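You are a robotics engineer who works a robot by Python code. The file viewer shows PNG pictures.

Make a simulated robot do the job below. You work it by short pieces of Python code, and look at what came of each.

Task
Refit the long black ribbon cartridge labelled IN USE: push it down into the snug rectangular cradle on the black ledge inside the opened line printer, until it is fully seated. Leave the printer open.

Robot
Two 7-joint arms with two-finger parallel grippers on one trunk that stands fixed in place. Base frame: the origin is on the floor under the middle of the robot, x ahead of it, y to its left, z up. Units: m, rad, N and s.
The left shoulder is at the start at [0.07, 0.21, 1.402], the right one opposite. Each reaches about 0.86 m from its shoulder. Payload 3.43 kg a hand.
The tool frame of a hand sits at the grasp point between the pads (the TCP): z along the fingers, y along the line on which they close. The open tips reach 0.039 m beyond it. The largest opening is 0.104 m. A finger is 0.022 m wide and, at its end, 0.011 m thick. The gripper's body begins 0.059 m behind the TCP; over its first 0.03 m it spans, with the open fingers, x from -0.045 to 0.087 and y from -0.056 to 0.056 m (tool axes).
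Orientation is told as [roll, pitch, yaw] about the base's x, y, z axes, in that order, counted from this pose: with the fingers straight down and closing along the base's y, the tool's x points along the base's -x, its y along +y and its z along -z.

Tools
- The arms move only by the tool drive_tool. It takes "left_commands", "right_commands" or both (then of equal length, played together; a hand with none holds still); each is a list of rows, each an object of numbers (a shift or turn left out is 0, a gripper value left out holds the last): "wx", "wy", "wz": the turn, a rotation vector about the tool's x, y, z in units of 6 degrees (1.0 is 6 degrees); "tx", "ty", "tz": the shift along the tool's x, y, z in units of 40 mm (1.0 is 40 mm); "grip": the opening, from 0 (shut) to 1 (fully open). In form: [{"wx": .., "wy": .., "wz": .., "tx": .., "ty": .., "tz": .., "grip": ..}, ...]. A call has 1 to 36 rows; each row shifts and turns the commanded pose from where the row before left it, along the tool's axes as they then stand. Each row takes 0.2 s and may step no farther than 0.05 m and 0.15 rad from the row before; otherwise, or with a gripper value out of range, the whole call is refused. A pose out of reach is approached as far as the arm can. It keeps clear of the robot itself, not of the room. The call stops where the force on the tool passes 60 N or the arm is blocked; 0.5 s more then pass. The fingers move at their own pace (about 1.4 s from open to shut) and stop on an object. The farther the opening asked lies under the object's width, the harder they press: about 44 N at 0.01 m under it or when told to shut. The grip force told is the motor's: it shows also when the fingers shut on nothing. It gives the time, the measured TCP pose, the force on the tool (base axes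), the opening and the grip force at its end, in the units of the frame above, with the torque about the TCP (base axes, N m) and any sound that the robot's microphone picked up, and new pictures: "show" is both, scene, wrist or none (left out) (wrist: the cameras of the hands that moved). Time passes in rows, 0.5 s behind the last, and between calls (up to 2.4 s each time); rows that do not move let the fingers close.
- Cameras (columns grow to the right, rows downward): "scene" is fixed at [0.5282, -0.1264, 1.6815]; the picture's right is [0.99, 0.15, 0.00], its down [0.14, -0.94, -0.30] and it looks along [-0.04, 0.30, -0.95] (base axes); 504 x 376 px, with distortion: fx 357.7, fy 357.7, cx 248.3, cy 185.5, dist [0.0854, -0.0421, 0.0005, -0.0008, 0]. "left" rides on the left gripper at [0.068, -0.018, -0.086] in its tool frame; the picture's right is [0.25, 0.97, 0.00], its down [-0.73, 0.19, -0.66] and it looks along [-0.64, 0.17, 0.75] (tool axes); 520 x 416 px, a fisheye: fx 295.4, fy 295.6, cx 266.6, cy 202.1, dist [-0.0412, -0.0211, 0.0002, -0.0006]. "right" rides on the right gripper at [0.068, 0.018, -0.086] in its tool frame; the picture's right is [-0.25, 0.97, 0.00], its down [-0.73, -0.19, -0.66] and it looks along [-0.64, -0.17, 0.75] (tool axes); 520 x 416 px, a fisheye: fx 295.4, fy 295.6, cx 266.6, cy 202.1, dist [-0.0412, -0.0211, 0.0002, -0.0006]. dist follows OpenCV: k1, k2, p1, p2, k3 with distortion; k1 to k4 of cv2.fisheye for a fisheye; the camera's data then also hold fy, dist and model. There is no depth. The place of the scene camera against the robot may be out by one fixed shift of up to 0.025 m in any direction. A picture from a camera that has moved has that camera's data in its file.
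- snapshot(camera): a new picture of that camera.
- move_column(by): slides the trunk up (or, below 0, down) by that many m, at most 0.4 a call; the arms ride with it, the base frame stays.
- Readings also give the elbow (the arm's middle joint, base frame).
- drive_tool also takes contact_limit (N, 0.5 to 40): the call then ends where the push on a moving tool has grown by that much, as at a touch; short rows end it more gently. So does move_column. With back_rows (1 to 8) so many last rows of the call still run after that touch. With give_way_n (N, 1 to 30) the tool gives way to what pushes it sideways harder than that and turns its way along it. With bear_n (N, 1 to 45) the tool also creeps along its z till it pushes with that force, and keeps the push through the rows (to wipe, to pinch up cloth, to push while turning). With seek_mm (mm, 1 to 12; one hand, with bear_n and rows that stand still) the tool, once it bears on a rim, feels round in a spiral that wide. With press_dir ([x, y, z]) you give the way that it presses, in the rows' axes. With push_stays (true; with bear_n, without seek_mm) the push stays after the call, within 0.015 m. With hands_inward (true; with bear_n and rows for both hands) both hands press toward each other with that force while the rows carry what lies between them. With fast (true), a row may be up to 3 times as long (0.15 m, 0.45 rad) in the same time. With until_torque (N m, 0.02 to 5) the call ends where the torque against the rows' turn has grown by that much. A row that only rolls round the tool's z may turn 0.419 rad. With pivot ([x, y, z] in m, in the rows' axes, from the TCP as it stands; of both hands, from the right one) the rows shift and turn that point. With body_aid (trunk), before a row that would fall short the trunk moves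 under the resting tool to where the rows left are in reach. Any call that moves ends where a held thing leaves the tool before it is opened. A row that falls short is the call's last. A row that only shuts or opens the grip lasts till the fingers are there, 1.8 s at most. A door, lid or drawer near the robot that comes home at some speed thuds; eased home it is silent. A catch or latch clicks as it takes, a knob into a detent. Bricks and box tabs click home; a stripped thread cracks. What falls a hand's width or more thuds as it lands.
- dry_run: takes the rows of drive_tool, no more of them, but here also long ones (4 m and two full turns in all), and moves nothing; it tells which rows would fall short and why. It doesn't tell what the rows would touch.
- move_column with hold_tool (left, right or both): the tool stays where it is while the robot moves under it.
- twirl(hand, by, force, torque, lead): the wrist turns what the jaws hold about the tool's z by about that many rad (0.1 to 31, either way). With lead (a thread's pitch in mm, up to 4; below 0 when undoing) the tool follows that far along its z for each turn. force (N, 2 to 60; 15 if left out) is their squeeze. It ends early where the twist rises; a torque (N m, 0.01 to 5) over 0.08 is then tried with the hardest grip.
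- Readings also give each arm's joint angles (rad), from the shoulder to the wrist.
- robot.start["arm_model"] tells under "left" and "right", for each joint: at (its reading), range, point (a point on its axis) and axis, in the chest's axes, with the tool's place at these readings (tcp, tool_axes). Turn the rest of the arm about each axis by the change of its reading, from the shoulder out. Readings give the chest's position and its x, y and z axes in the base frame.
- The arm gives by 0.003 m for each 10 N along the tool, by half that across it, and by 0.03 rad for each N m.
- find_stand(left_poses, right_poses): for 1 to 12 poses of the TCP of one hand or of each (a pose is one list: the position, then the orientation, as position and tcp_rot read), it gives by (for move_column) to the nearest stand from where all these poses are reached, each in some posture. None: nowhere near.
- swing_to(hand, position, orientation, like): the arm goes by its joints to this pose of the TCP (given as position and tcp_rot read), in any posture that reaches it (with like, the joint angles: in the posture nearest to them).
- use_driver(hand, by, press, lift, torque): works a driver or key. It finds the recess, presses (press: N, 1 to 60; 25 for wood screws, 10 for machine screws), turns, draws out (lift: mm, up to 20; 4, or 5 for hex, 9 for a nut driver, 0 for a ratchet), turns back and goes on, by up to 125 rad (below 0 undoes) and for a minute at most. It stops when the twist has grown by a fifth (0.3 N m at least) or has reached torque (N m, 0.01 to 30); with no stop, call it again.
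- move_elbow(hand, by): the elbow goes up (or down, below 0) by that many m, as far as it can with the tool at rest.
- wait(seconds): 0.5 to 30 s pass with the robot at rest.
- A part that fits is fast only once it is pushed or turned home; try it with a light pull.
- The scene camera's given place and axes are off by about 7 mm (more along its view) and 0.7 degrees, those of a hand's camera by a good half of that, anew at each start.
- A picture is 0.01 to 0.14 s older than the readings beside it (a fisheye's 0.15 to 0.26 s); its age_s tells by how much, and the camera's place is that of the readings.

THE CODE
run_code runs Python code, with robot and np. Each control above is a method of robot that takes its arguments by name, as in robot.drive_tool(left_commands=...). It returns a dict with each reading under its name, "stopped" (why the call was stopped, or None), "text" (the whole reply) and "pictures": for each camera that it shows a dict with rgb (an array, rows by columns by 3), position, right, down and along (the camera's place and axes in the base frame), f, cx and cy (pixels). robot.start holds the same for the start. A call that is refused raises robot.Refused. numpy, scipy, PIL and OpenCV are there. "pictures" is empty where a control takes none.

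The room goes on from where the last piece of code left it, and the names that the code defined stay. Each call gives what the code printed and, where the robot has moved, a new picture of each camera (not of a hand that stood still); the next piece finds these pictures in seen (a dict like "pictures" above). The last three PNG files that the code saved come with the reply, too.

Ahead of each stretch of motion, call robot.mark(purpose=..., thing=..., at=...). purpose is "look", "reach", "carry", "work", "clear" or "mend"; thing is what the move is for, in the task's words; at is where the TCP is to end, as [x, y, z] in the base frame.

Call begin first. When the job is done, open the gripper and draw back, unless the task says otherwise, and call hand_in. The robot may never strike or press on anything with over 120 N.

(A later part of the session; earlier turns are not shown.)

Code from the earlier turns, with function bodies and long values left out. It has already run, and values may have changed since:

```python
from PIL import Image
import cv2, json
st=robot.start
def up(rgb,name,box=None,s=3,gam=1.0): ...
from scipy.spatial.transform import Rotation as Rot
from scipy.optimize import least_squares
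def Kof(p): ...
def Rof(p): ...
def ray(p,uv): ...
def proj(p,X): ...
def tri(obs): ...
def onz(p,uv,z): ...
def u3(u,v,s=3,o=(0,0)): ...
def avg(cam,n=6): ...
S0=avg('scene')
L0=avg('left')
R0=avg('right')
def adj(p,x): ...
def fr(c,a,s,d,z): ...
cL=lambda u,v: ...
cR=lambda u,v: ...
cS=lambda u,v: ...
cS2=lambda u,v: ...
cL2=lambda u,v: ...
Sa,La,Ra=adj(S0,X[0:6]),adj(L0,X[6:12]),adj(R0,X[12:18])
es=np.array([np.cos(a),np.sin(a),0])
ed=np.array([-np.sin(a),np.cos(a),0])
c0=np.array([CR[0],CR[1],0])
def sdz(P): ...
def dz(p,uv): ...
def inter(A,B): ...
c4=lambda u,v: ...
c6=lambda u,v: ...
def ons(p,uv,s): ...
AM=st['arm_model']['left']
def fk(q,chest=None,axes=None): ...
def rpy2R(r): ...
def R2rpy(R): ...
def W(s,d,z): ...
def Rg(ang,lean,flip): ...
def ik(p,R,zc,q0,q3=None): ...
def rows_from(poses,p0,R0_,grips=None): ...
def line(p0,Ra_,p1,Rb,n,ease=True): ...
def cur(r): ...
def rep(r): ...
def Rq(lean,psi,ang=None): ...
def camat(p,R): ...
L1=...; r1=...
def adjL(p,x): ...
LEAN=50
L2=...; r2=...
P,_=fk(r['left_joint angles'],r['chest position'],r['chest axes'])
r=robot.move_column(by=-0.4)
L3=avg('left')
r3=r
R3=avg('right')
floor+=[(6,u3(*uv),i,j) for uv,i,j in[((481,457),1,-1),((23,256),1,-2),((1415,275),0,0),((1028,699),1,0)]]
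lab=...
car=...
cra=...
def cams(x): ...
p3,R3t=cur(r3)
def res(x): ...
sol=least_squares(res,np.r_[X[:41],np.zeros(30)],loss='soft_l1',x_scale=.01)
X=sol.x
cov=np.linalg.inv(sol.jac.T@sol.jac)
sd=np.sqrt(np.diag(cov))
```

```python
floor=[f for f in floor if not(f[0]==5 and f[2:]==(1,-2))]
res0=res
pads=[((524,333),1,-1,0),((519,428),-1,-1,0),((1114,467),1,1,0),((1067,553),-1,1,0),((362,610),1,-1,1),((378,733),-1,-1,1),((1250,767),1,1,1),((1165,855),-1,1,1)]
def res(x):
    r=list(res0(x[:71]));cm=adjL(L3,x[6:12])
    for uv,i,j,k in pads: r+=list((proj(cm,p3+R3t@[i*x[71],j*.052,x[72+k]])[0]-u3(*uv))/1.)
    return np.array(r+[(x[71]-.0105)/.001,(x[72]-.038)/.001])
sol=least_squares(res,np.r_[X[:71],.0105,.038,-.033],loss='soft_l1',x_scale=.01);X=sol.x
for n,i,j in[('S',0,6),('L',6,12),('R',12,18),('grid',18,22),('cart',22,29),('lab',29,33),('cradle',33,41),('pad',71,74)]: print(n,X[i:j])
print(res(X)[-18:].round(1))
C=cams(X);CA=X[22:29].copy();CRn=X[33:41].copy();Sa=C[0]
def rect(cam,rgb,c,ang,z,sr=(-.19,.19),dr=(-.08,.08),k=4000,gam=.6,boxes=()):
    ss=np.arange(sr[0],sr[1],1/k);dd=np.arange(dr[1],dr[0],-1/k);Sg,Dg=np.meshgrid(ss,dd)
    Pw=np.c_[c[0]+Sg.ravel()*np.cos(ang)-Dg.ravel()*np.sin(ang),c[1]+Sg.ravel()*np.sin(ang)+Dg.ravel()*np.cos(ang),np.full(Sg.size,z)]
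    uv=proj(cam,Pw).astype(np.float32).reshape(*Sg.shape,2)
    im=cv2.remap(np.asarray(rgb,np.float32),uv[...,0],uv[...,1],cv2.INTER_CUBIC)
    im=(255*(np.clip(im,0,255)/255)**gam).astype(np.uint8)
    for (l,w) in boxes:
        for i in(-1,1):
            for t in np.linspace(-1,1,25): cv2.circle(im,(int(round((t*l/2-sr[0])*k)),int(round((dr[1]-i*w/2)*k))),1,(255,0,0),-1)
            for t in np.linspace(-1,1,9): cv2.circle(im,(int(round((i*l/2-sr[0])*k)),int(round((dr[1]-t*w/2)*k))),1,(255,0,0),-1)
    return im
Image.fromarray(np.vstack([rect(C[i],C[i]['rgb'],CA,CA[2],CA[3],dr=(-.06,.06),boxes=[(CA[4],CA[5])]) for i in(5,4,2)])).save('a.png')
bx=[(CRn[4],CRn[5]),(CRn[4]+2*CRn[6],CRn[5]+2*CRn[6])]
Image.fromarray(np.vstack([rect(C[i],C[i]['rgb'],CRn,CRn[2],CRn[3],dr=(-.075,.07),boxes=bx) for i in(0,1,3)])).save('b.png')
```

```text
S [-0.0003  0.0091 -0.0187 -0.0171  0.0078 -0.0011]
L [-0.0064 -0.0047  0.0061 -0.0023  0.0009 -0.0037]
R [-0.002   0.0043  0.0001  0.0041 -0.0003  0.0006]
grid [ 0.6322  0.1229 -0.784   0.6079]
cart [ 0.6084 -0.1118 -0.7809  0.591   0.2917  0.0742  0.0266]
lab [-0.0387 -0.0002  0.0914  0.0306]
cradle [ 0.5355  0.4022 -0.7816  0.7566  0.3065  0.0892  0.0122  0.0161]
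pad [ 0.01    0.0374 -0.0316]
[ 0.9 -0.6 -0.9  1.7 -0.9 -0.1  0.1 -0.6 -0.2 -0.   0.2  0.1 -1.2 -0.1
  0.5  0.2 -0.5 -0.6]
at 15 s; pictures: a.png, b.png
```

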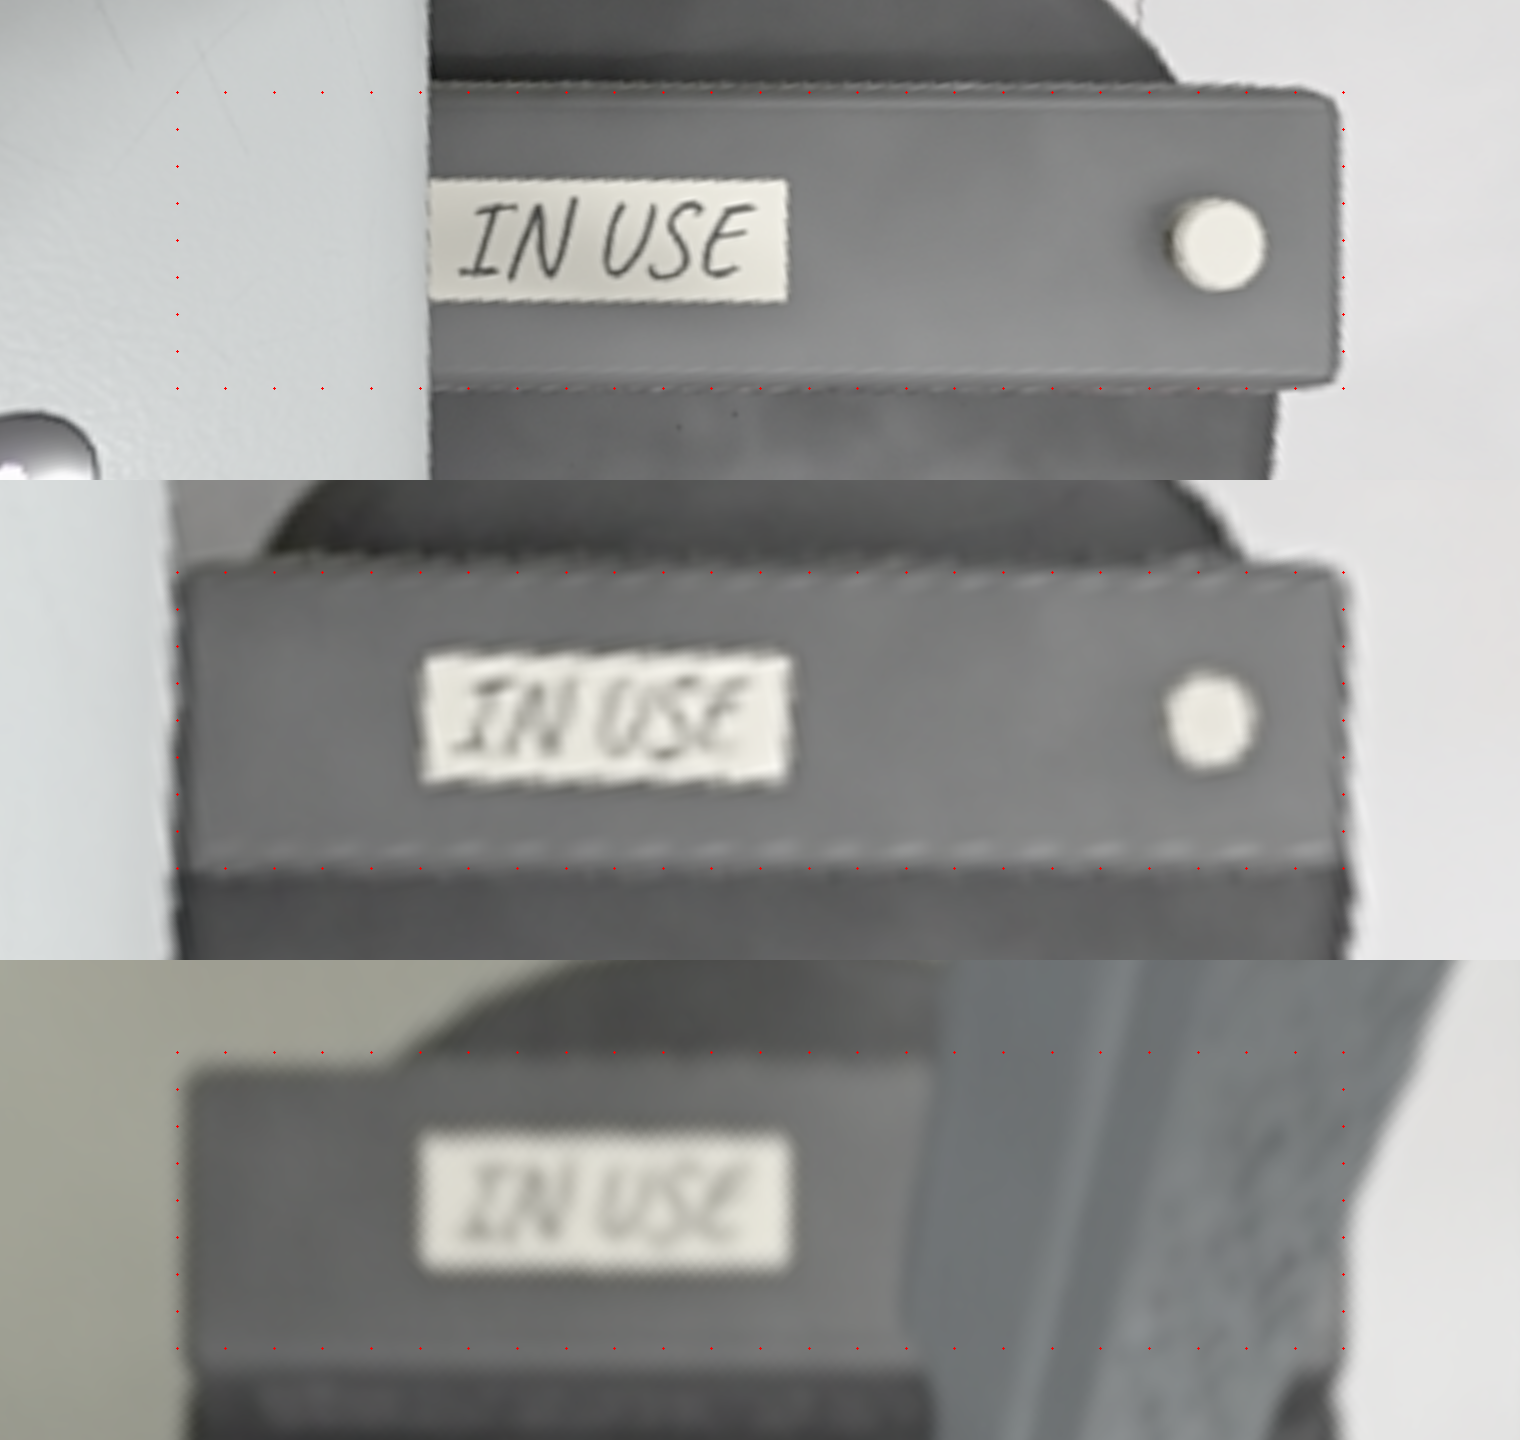

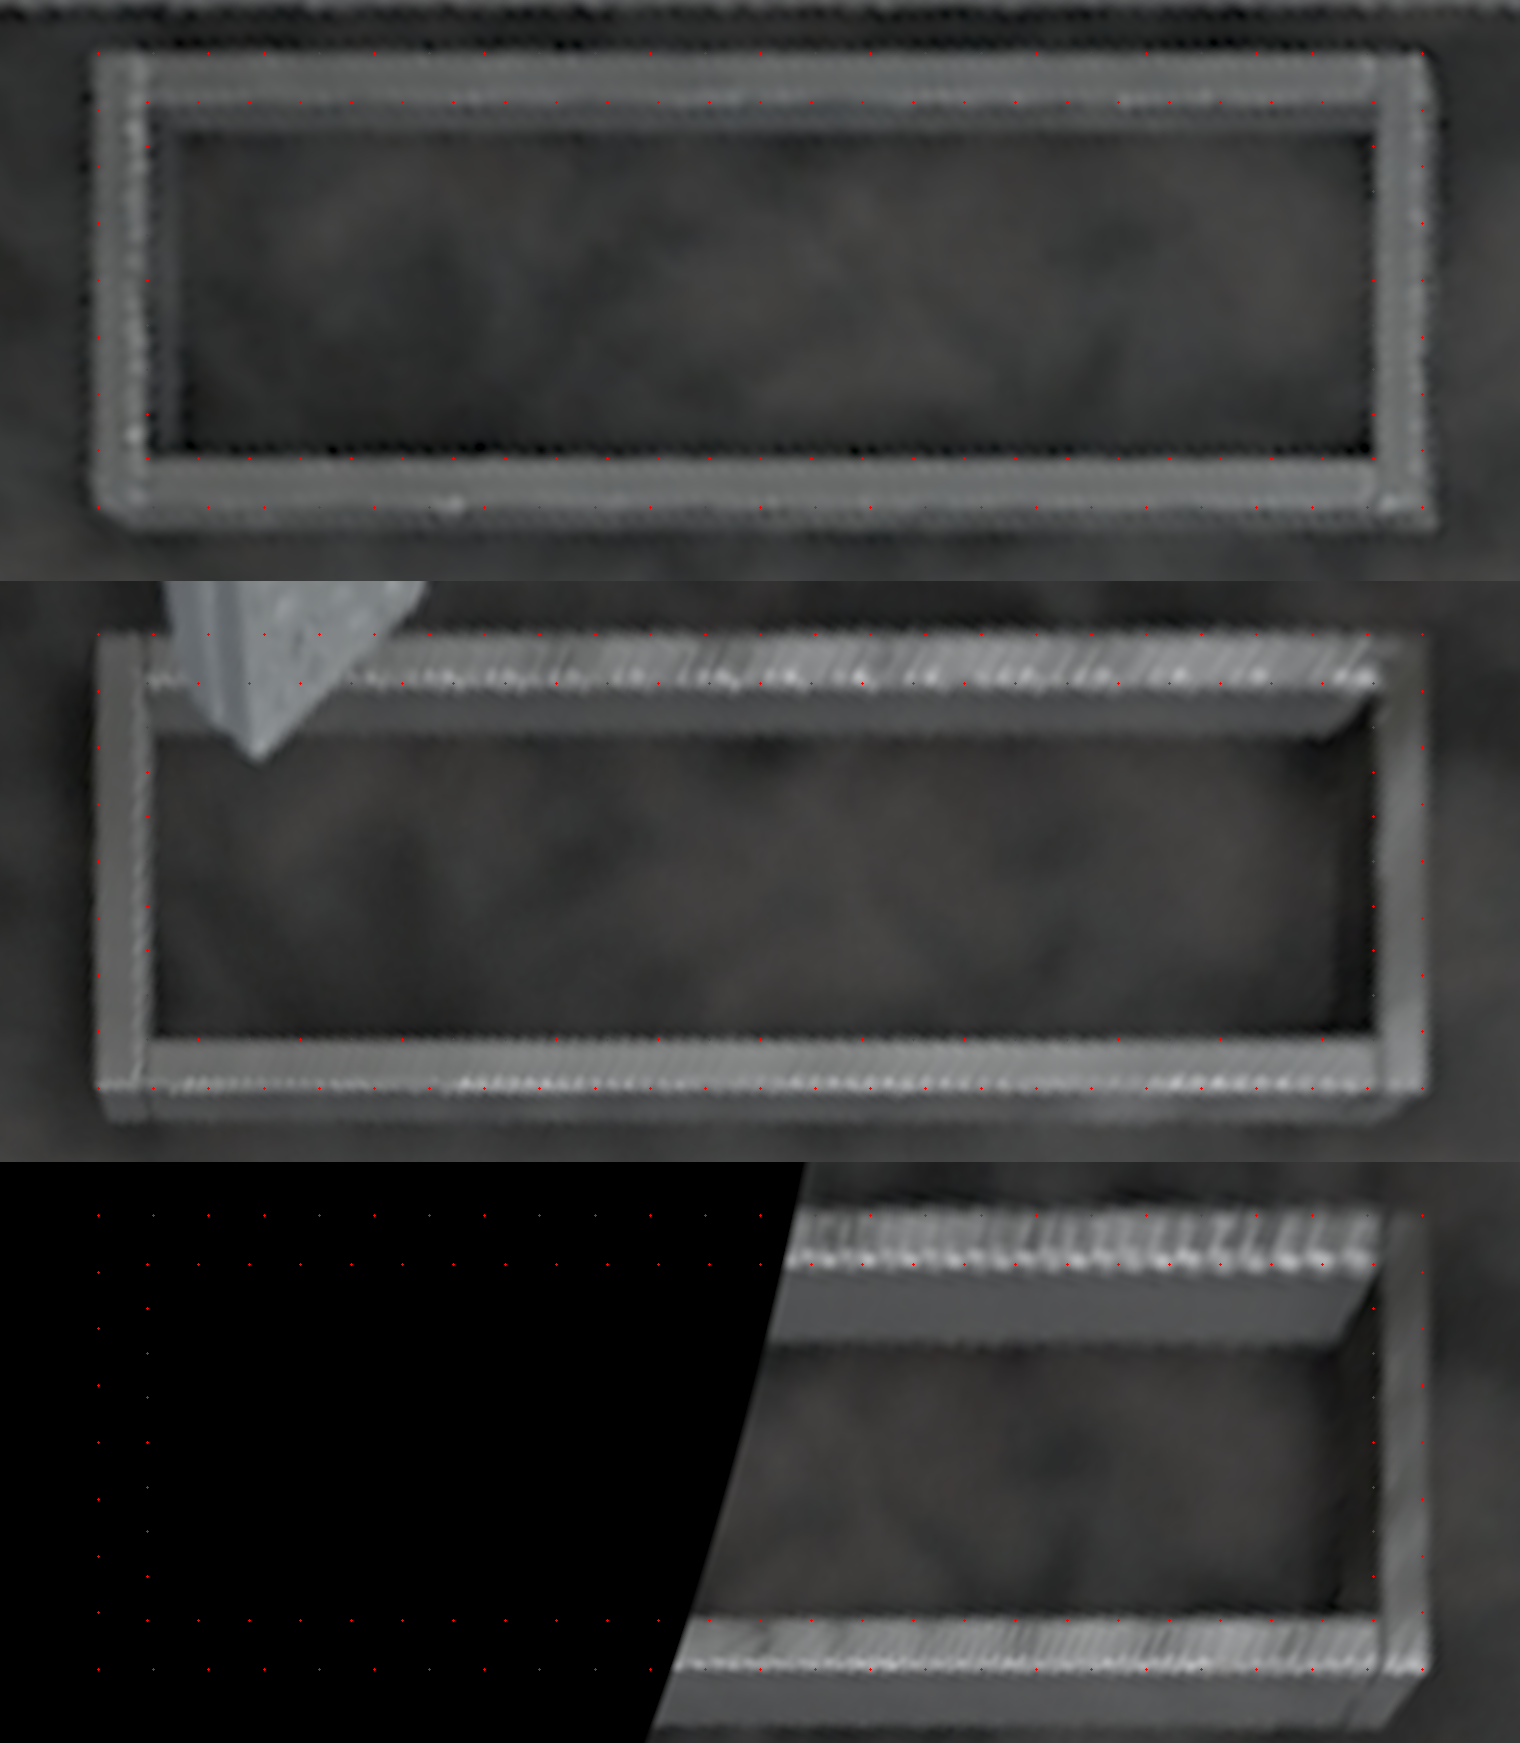

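```python
im1=rect(C[1],C[1]['rgb'],CA,CA[2],CA[3],sr=(-.21,.17),dr=(-.07,.07),boxes=[(.297,.079)],gam=.5)
im2=rect(C[2],C[2]['rgb'],CA,CA[2],CA[3],sr=(-.21,.17),dr=(-.10,.06),boxes=[(.297,.079)],gam=.5)
im3=rect(C[3],C[3]['rgb'],CA,CA[2],CA[3],sr=(-.21,.17),dr=(-.06,.06),boxes=[(.297,.079)],gam=.5)
Image.fromarray(np.clip((np.vstack([im1,im2,im3]).astype(float)-30)*2,0,255).astype(np.uint8)).save('a.png')
for i in(1,2,3): print(sdz(C[i]['position'])-sdz([CA[0],CA[1],CA[3]]))
print(sdz([CA[0],CA[1],CA[3]]),sdz([CRn[0],CRn[1],CRn[3]]))
```

```text
[-0.5183  0.0681  0.5316]
[-0.0075 -0.3757  0.4465]
[-0.4515 -0.0141  0.4512]
[ 0.4134 -0.3177  0.591 ] [-0.0002 -0.0039  0.7566]
at 15 s; pictures: a.png
```

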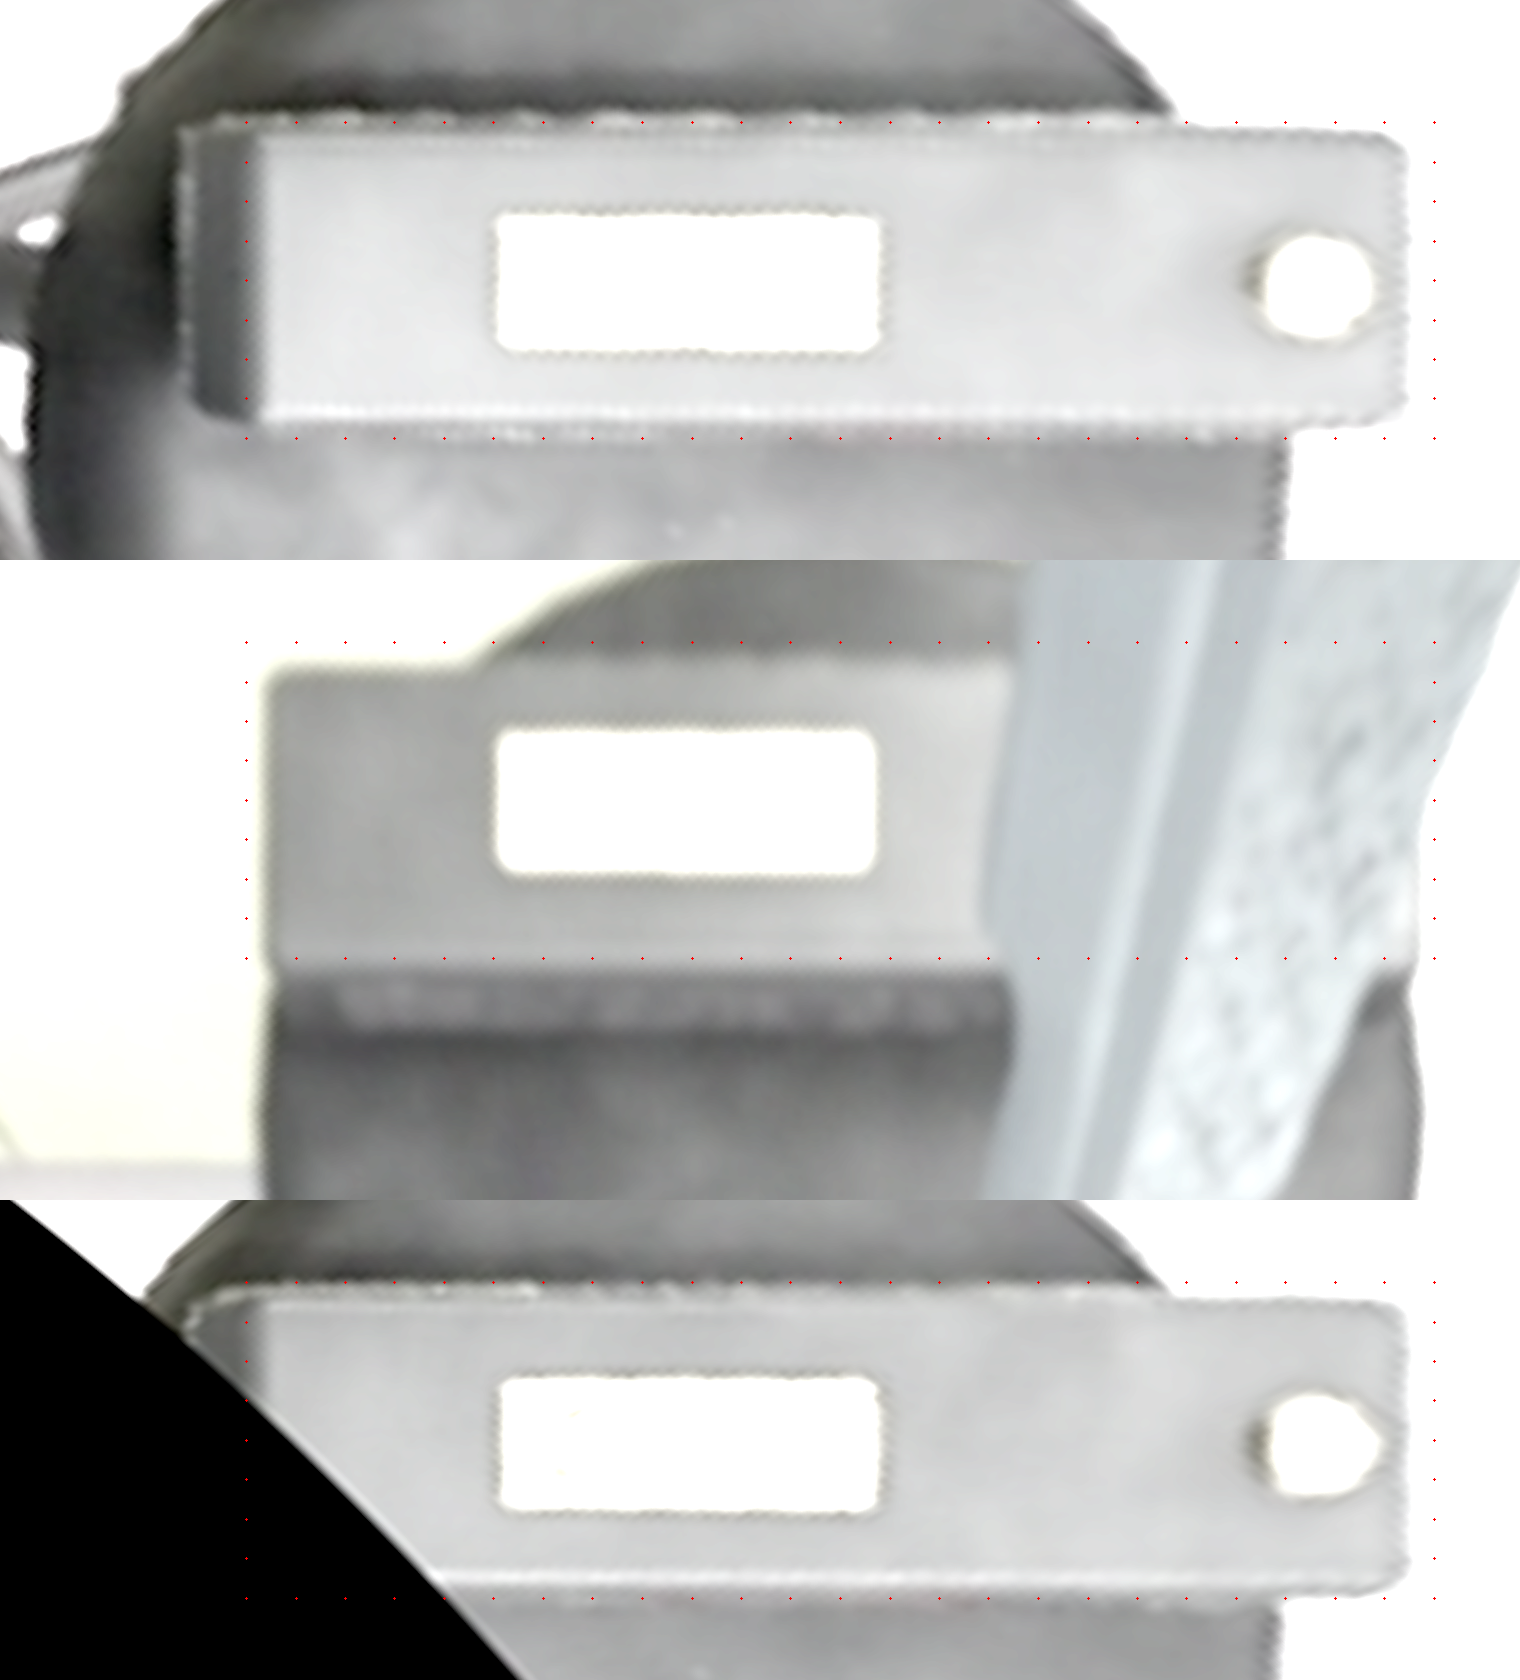

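```python
p,R=cur(r)
RG=Rq(LEAN,-180,CA[2]);PG=fr(CA,CA[2],-0.0205,0.0003,0.6112)
rows=rows_from(line(p,R,PG,RG,7),p,R)
d=robot.dry_run(left_commands=rows)['text'];print(d)
if 'every row' in d:
    robot.mark(purpose='reach',thing='ribbon cartridge labelled IN USE',at=PG.tolist())
    r=robot.drive_tool(left_commands=rows);rep(r);print(sdz(PG),R2rpy(RG))
    L4=avg('left');r4=r
    c4a=adjL(L4,X[6:12])
    Image.fromarray(rect(c4a,L4['rgb'],CA,CA[2],CA[3],sr=(-.1,.1),dr=(-.07,.07),k=6000,boxes=[(.292,.078),(.0136,.0305)])).save('a.png')
```

```text
every row is in reach
stopped None | tcp [ 0.3947 -0.3184  0.6107] rot [0.006, 0.875, 2.365] F [-0.2, 0.1, -0.1] T [0.02, -0.04, 0.01] w 0.1039 0.0
 q [1.285, 0.211, -1.953, 1.463, -0.197, -0.506, -1.45] chest [0.0052, -0.0015, 1.0023] el [ 0.011 -0.199  0.892] j5 [ 0.192 -0.284  0.787] j6 [ 0.24  -0.32   0.741]
[ 0.3929 -0.3174  0.6112] [0.     0.8727 2.3607]
at 17 s; pictures: scene, left, a.png
```

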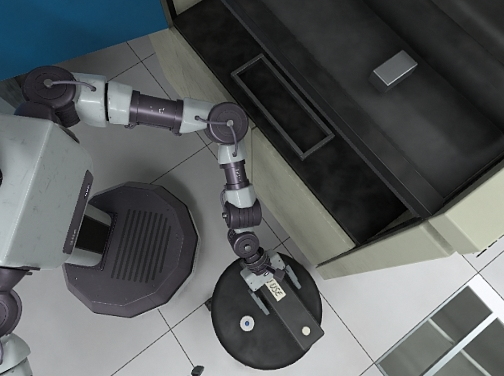

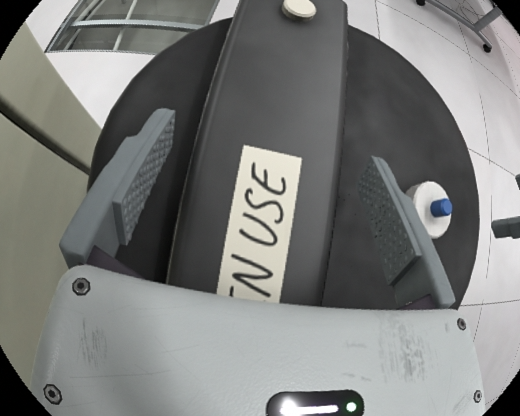

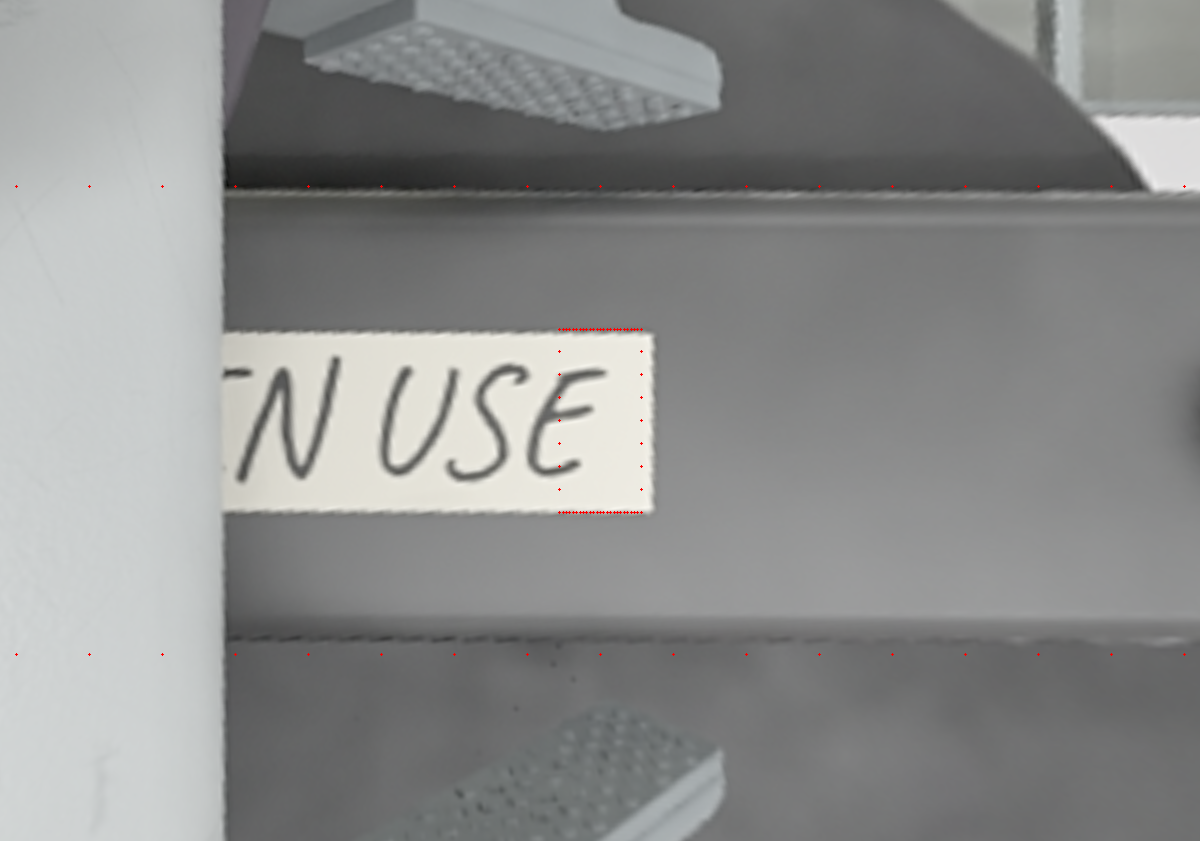

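```python
def gray(cam,z,sr,dr,k=8000,c=None,ang=None):
    c=CA if c is None else c
    return cv2.cvtColor(rect(cam,cam['rgb'],c,c[2] if ang is None else ang,z,sr=sr,dr=dr,k=k,gam=1),cv2.COLOR_RGB2GRAY).astype(np.float32)
c3a=adjL(L3,X[6:12]);c2a=adjL(L2,X[6:12])
sr=(-.056,.016);dr=(-.022,.022)
g4=gray(c4a,CA[3],sr,dr)
for nm,cm,bl in(('L3',c3a,3),('L2',c2a,10)):
    g3=gray(cm,CA[3],(sr[0]-.006,sr[1]+.006),(dr[0]-.006,dr[1]+.006))
    M=np.array([[1,0,48-14],[0,1,48]],np.float32)
    cc,M=cv2.findTransformECC(cv2.GaussianBlur(g4,(0,0),bl),g3,M,cv2.MOTION_AFFINE,(3,300,1e-7),None,5)
    h4=c4a['position'][2]-CA[3];h3=cm['position'][2]-CA[3]
    print(nm,cc,M,[ (m-1)/(1/h4-m/h3) for m in(M[0,0],M[1,1])],h4,h3)
def knob(cm,z,sr=(.09,.135)):
    g=gray(cm,z,sr,(-.02,.02));m=g>(g.max()+np.median(g))/2;ys,xs=np.nonzero(m)
    return sr[0]+xs.min()/8000,sr[0]+xs.max()/8000,.02-ys.min()/8000,.02-ys.max()/8000
for cm in(c4a,c3a,c2a,C[0]): print(np.array(knob(cm,CA[3]+.006)))
Image.fromarray(np.vstack([rect(cm,cm['rgb'],CA,CA[2],CA[3],sr=(-.08,.16),dr=(-.05,.05),k=6000,boxes=[(.292,.078)]) for cm in(c4a,c3a)])).save('a.png')
```

```text
L3 0.9758462019857358 [[ 1.0047 -0.0028 23.5991]
 [-0.0001  1.0092 50.0919]] [np.float64(0.0015745702287406132), np.float64(0.0030762695383322524)] 0.13466143156004795 0.22675975005896032
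L2 0.9730568976858688 [[ 1.0099 -0.0117 34.9982]
 [-0.0067  1.0324 20.4852]] [np.float64(0.0017015961035934924), np.float64(0.005602364432757997)] 0.13466143156004795 0.6252689263146465
[ 0.1019  0.1216  0.0099 -0.0112]
[ 0.1001  0.1199  0.0094 -0.0118]
[ 0.1024  0.122   0.0123 -0.0088]
[ 0.1     0.1207  0.0099 -0.0109]
at 17 s; pictures: a.png
```

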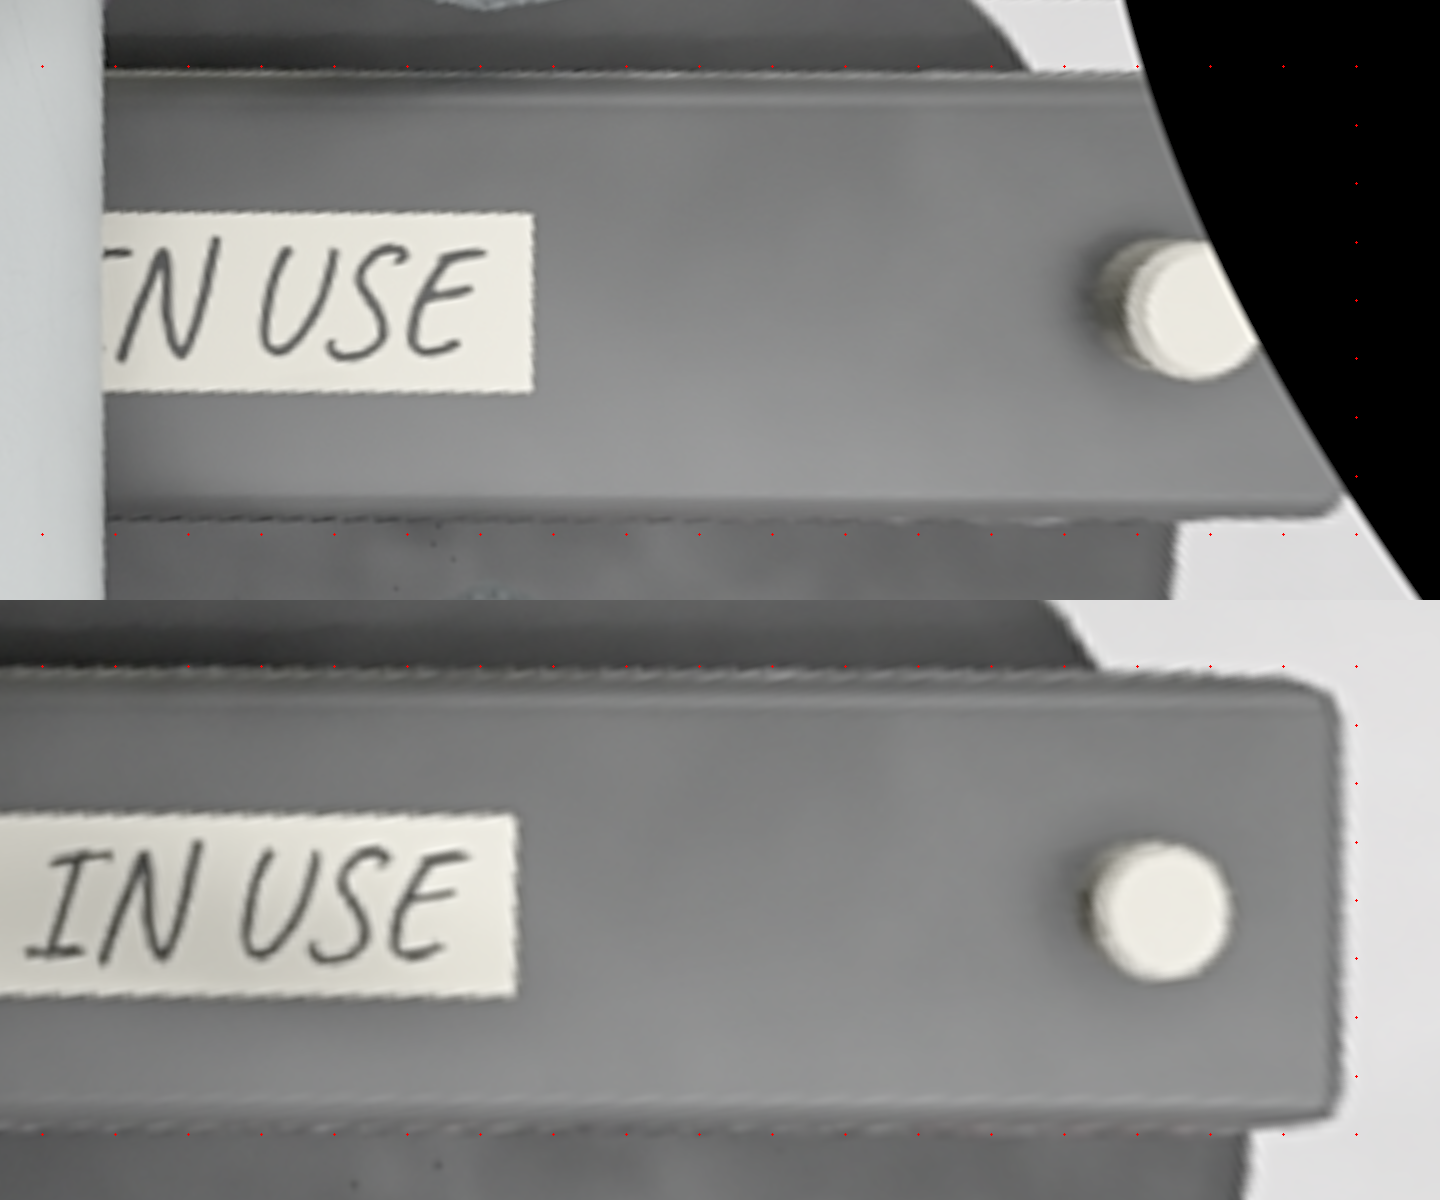

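```python
p,R=cur(r)
rows=rows_from([(p+[0,0,-.0015],R)],p,R,[.85])+[{'grip':0.0}]
robot.mark(purpose='reach',thing='ribbon cartridge labelled IN USE',at=(p+[0,0,-.0015]).tolist())
r=robot.drive_tool(left_commands=rows);rep(r)
L5=avg('left');r5=r;c5a=adjL(L5,X[6:12])
Image.fromarray(rect(c5a,L5['rgb'],CA,CA[2],.5893,sr=(-.08,.16),dr=(-.07,.07),k=6000,boxes=[(.292,.078)])).save('a.png')
```

```text
stopped None | tcp [ 0.394  -0.3181  0.6091] rot [0.002, 0.873, 2.366] F [-1.1, 0.1, 1.2] T [0.17, 0.23, 0.01] w 0.0801 42.1
 q [1.283, 0.211, -1.953, 1.459, -0.199, -0.504, -1.45] chest [0.0053, -0.0016, 1.0023] el [ 0.011 -0.199  0.892] j5 [ 0.192 -0.283  0.786] j6 [ 0.24  -0.319  0.74 ]
at 18 s; pictures: scene, left, a.png
```

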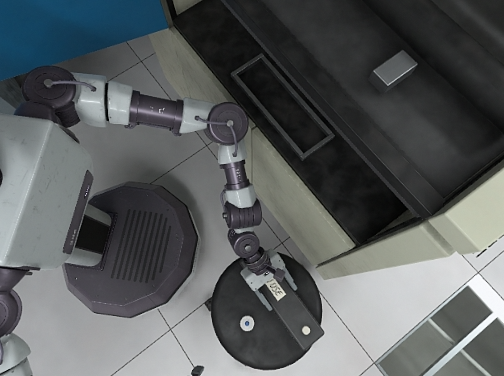

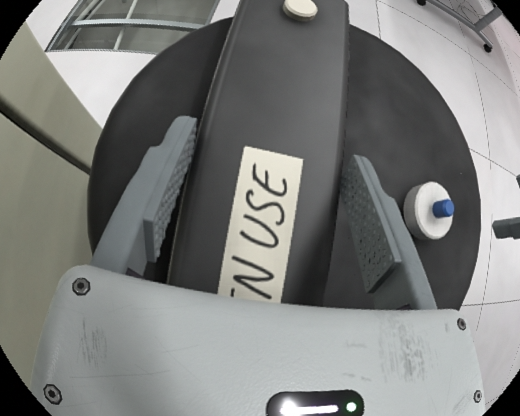

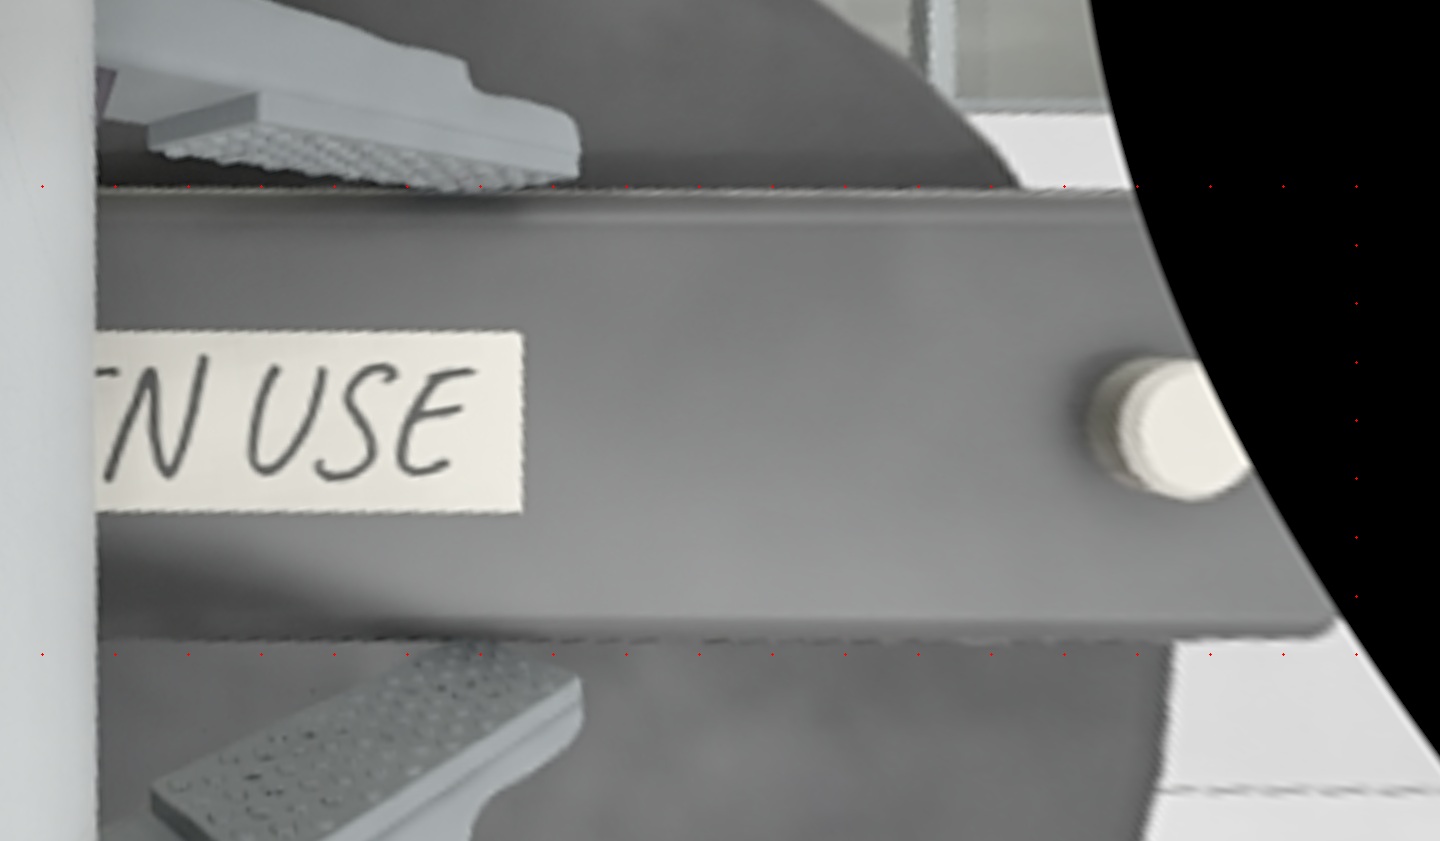

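```python
p,R=cur(r)
PL=p+[0,0,.025]
robot.mark(purpose='carry',thing='ribbon cartridge labelled IN USE',at=PL.tolist())
r=robot.drive_tool(left_commands=rows_from(line(p,R,PL,R,4),p,R));rep(r)
L6=avg('left');r6=r;S6=avg('scene')
def inhand(Lx):
    cm=dict(c5a);cm['rgb']=Lx['rgb'];return cm
def slip(Lx):
    for sr,dr in(((-.056,.016),(-.022,.022)),((.085,.12),(-.02,.02))):
        g=gray(c5a,.5893,sr,dr);h=gray(inhand(Lx),.5893,(sr[0]-.003,sr[1]+.003),(dr[0]-.003,dr[1]+.003))
        M=np.array([[1,0,24],[0,1,24]],np.float32)
        try:
            cc,M=cv2.findTransformECC(g,h,M,cv2.MOTION_AFFINE if sr[0]<0 else cv2.MOTION_TRANSLATION,(3,300,1e-7),None,5)
            c=np.array([g.shape[1]/2,g.shape[0]/2,1]);print(' slip cc',round(cc,3),'mm(s,-d)',((M@c-c[:2]-24)/8).round(2),M[:,:2].ravel())
        except Exception as e: print('no match')
slip(L6)
up(L6['rgb'],'a.png',(120,90,440,300),s=5,gam=.7)
```

```text
stopped None | tcp [ 0.3951 -0.3154  0.6361] rot [0.004, 0.87, 2.367] F [0.0, -0.3, -2.3] T [0.05, 0.05, -0.04] w 0.0801 42.2
 q [1.332, 0.23, -1.92, 1.517, -0.269, -0.52, -1.407] chest [0.0054, -0.0016, 1.0023] el [ 0.01  -0.192  0.909] j5 [ 0.194 -0.281  0.814] j6 [ 0.24  -0.317  0.767]
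 slip cc 1.0 mm(s,-d) [-0.01  0.  ] [ 1.0001  0.0002 -0.0001  0.9999]
 slip cc 1.0 mm(s,-d) [-0.01 -0.01] [1. 0. 0. 1.]
at 19 s; pictures: scene, left, a.png
```

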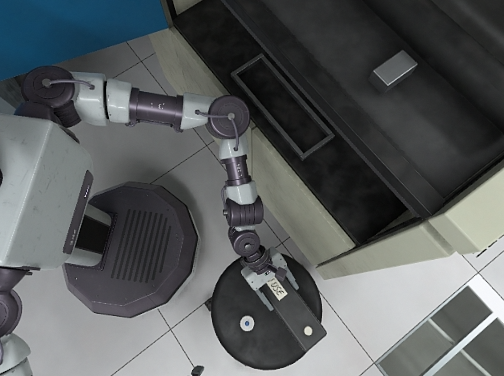

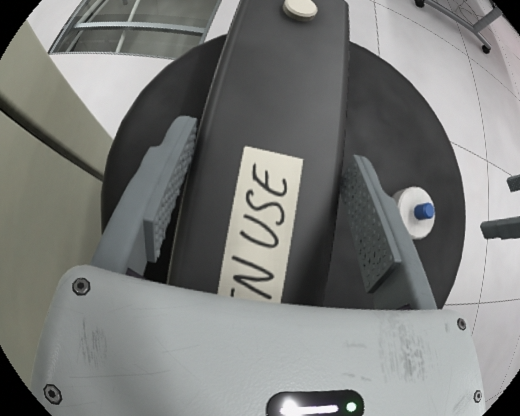

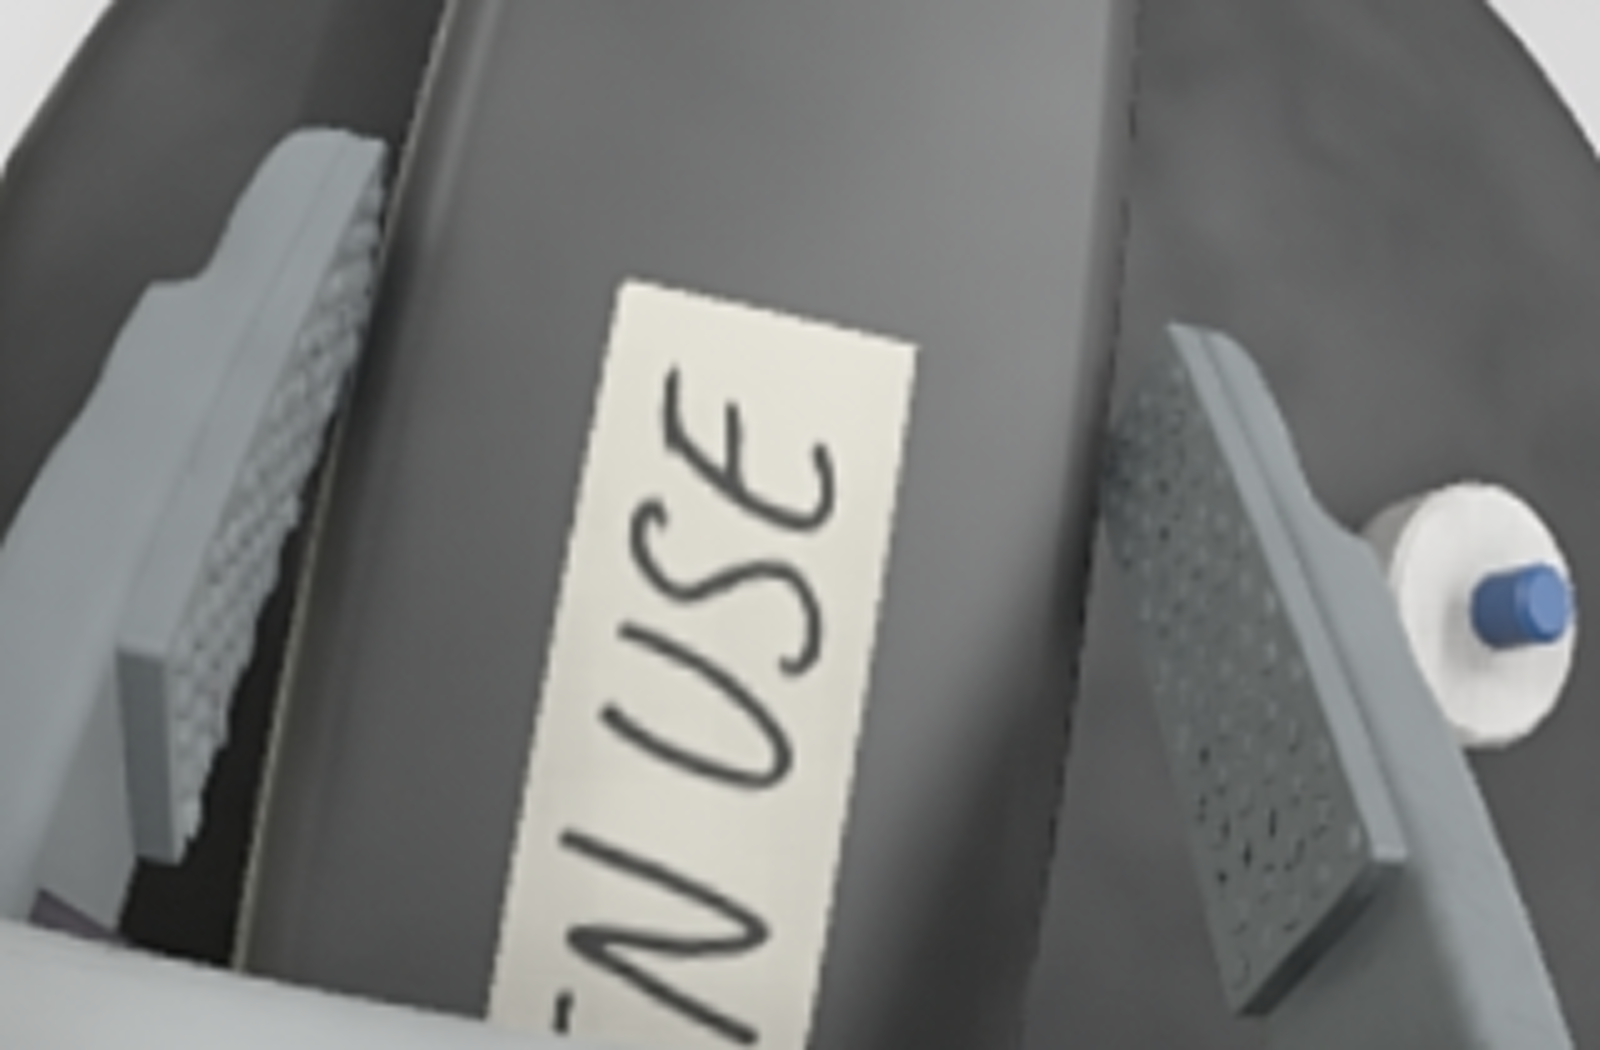

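```python
from scipy.interpolate import BSpline
def step_ik(q,p,R,zc):
    ch=[.005,-.0015,zc];q=np.array(q,float)
    def e(q):
        P,Rt=fk(q,ch);return np.r_[p-P[-1],Rot.from_matrix(R@Rt.T).as_rotvec()]
    for _ in range(4):
        e0=e(q);J=np.array([(e0-e(q+1e-5*np.eye(7)[i]))/1e-5 for i in range(7)]).T
        q=q+np.linalg.pinv(J)@e0
    return q
q=np.array(r3['left_joint angles'])
for pp,RR in line(*cur(r3),*cur(r4),7): q=step_ik(q,pp,RR,1.0023)
print('check',q.round(2),r4['left_joint angles'])
def axes(q):
    R=np.eye(3);o=[]
    for i in range(7):
        ax=np.array(AM['axis'][i]);ax/=np.linalg.norm(ax);o.append(R@ax);R=R@Rot.from_rotvec(ax*(q[i]-AM['at'][i])).as_matrix()
    return o
def cyl(c,ax,rad,hl):
    u=np.cross(ax,[.3,.5,.8]);u/=np.linalg.norm(u);v=np.cross(ax,u)
    return np.array([c+ax*h+rad*(np.cos(t)*u+np.sin(t)*v) for h in np.linspace(-hl,hl,9) for t in np.linspace(0,6.28,16)])
BOX={'bar':([-.6,-.095,1.065],[.6,.5,1.13]),'ceil':([-.6,0,1.04],[.6,.5,1.13]),'lcheek':([-.6,-.11,0],[-.435,.5,1.2]),'rcheek':([.43,-.11,0],[.6,.5,1.2]),'ledge':([-.6,-.108,0],[.6,.5,.757])}
def clr(q,zc):
    P,_=fk(q,[.005,-.0015,zc]);A=axes(q);out={}
    def seg(a_,b,rad): return cyl((a_+b)/2,(b-a_)/np.linalg.norm(b-a_),rad,np.linalg.norm(b-a_)/2)
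    parts={'up':seg(P[2],P[3],.045),'el':cyl(P[3],A[3],.046,.058),'fo':seg(P[3],P[4],.04),'j5':cyl(P[4],A[4],.035,.045),'j6':cyl(P[5],A[5],.035,.045)}
    for b,(l,h) in BOX.items():
        best=(9,'')
        for k,pts in parts.items():
            Q=np.c_[(pts-c0)@es,(pts-c0)@ed,pts[:,2]];dd=np.linalg.norm(np.maximum(0,np.maximum(l-Q,Q-h)),axis=1).min();best=min(best,(round(float(dd),3),k))
        out[b]=best
    return out,sdz(P[3])
def spline(ctrl,n):
    ctrl=np.array(ctrl);k=min(3,len(ctrl)-1);m=len(ctrl)
    sp=BSpline(np.r_[[0]*k,np.linspace(0,1,m-k+1),[1]*k],ctrl,k);pts=sp(np.linspace(0,1,400));L=np.r_[0,np.cumsum(np.linalg.norm(np.diff(pts,axis=0),axis=1))]
    w=np.minimum(1,np.minimum(np.arange(1,n+1),np.arange(n,0,-1))/3.5);u=np.cumsum(w)/w.sum()*L[-1]
    return np.array([np.interp(u,L,pts[:,i]) for i in range(3)]).T
p,R=cur(r)
path=spline([p,W(.37,-.31,.76),W(.22,-.28,.828),W(.05,-.18,.826),W(-.02,-.004,.824)],24)
for zc,q3 in((1.0,-1.92),(1.0,-1.5),(1.0,-1.2),(1.0,-.9),(.92,-1.9),(.92,-1.5)):
    q,e=ik(p,R,zc,np.array(r['left_joint angles']),q3);worst={};els=[clr(q,zc)[1].round(2).tolist()]
    for i,pp in enumerate(path):
        q=step_ik(q,pp,R,zc);o,el=clr(q,zc)
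        if i%6==5: els.append(el.round(2).tolist())
        for k,v in o.items(): worst[k]=min(worst.get(k,(9,)),v+(i,))
    print(zc,q3,worst,'\n  ',els,q.round(2))
```

```text
check [ 1.29  0.2  -1.97  1.44 -0.19 -0.49 -1.44] [1.285, 0.211, -1.953, 1.463, -0.197, -0.506, -1.45]
1.0 -1.92 {'bar': (0.0, 'el', 7), 'ceil': (0.0, 'j5', 23), 'lcheek': (0.03, 'el', 17), 'rcheek': (0.233, 'j6', 0), 'ledge': (0.102, 'el', 0)} 
   [[0.01, -0.19, 0.91], [-0.04, -0.15, 0.99], [-0.22, -0.11, 1.03], [-0.39, -0.17, 1.01], [-0.39, -0.17, 1.01]] [ 1.79  1.47 -1.8   1.71 -0.76  0.42 -1.92]
1.0 -1.5 {'bar': (0.019, 'fo', 23), 'ceil': (0.0, 'j5', 22), 'lcheek': (0.028, 'el', 17), 'rcheek': (0.226, 'j6', 0), 'ledge': (0.065, 'el', 3)} 
   [[-0.02, -0.2, 0.84], [-0.06, -0.15, 0.9], [-0.22, -0.12, 0.95], [-0.39, -0.17, 0.99], [-0.39, -0.17, 0.99]] [ 1.23  1.46 -1.15  1.7  -0.87  0.39 -1.96]
1.0 -1.2 {'bar': (0.019, 'fo', 22), 'ceil': (0.001, 'j5', 23), 'lcheek': (0.027, 'el', 17), 'rcheek': (0.224, 'j6', 0), 'ledge': (0.051, 'el', 7)} 
   [[-0.03, -0.23, 0.79], [-0.06, -0.18, 0.84], [-0.2, -0.13, 0.89], [-0.38, -0.17, 0.96], [-0.39, -0.17, 0.96]] [ 0.8   1.4  -0.61  1.68 -1.01  0.35 -2.02]
1.0 -0.9 {'bar': (0.012, 'j5', 23), 'ceil': (0.002, 'j5', 23), 'lcheek': (0.035, 'el', 22), 'rcheek': (0.222, 'j6', 0), 'ledge': (0.029, 'el', 13)} 
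   [[-0.04, -0.27, 0.75], [-0.04, -0.23, 0.79], [-0.16, -0.16, 0.83], [-0.33, -0.17, 0.86], [-0.35, -0.17, 0.9]] [ 0.57  1.16 -0.01  1.6  -1.44  0.15 -2.16]
0.92 -1.9 {'bar': (0.0, 'el', 10), 'ceil': (0.0, 'j5', 23), 'lcheek': (0.029, 'el', 18), 'rcheek': (0.235, 'j5', 0), 'ledge': (0.089, 'el', 0)} 
   [[0.02, -0.18, 0.89], [-0.04, -0.15, 0.98], [-0.22, -0.13, 1.01], [-0.38, -0.17, 0.95], [-0.39, -0.17, 0.95]] [ 2.04  1.44 -1.79  1.69 -0.99  0.47 -1.87]
0.92 -1.5 {'bar': (0.022, 'fo', 23), 'ceil': (0.0, 'j5', 22), 'lcheek': (0.031, 'el', 18), 'rcheek': (0.228, 'j5', 0), 'ledge': (0.039, 'el', 1)} 
   [[-0.01, -0.18, 0.82], [-0.04, -0.15, 0.9], [-0.21, -0.11, 0.94], [-0.38, -0.16, 0.93], [-0.38, -0.17, 0.93]] [ 1.52  1.43 -1.17  1.67 -1.12  0.43 -1.92]
at 19 s; pictures: none, as the robot has not moved
```

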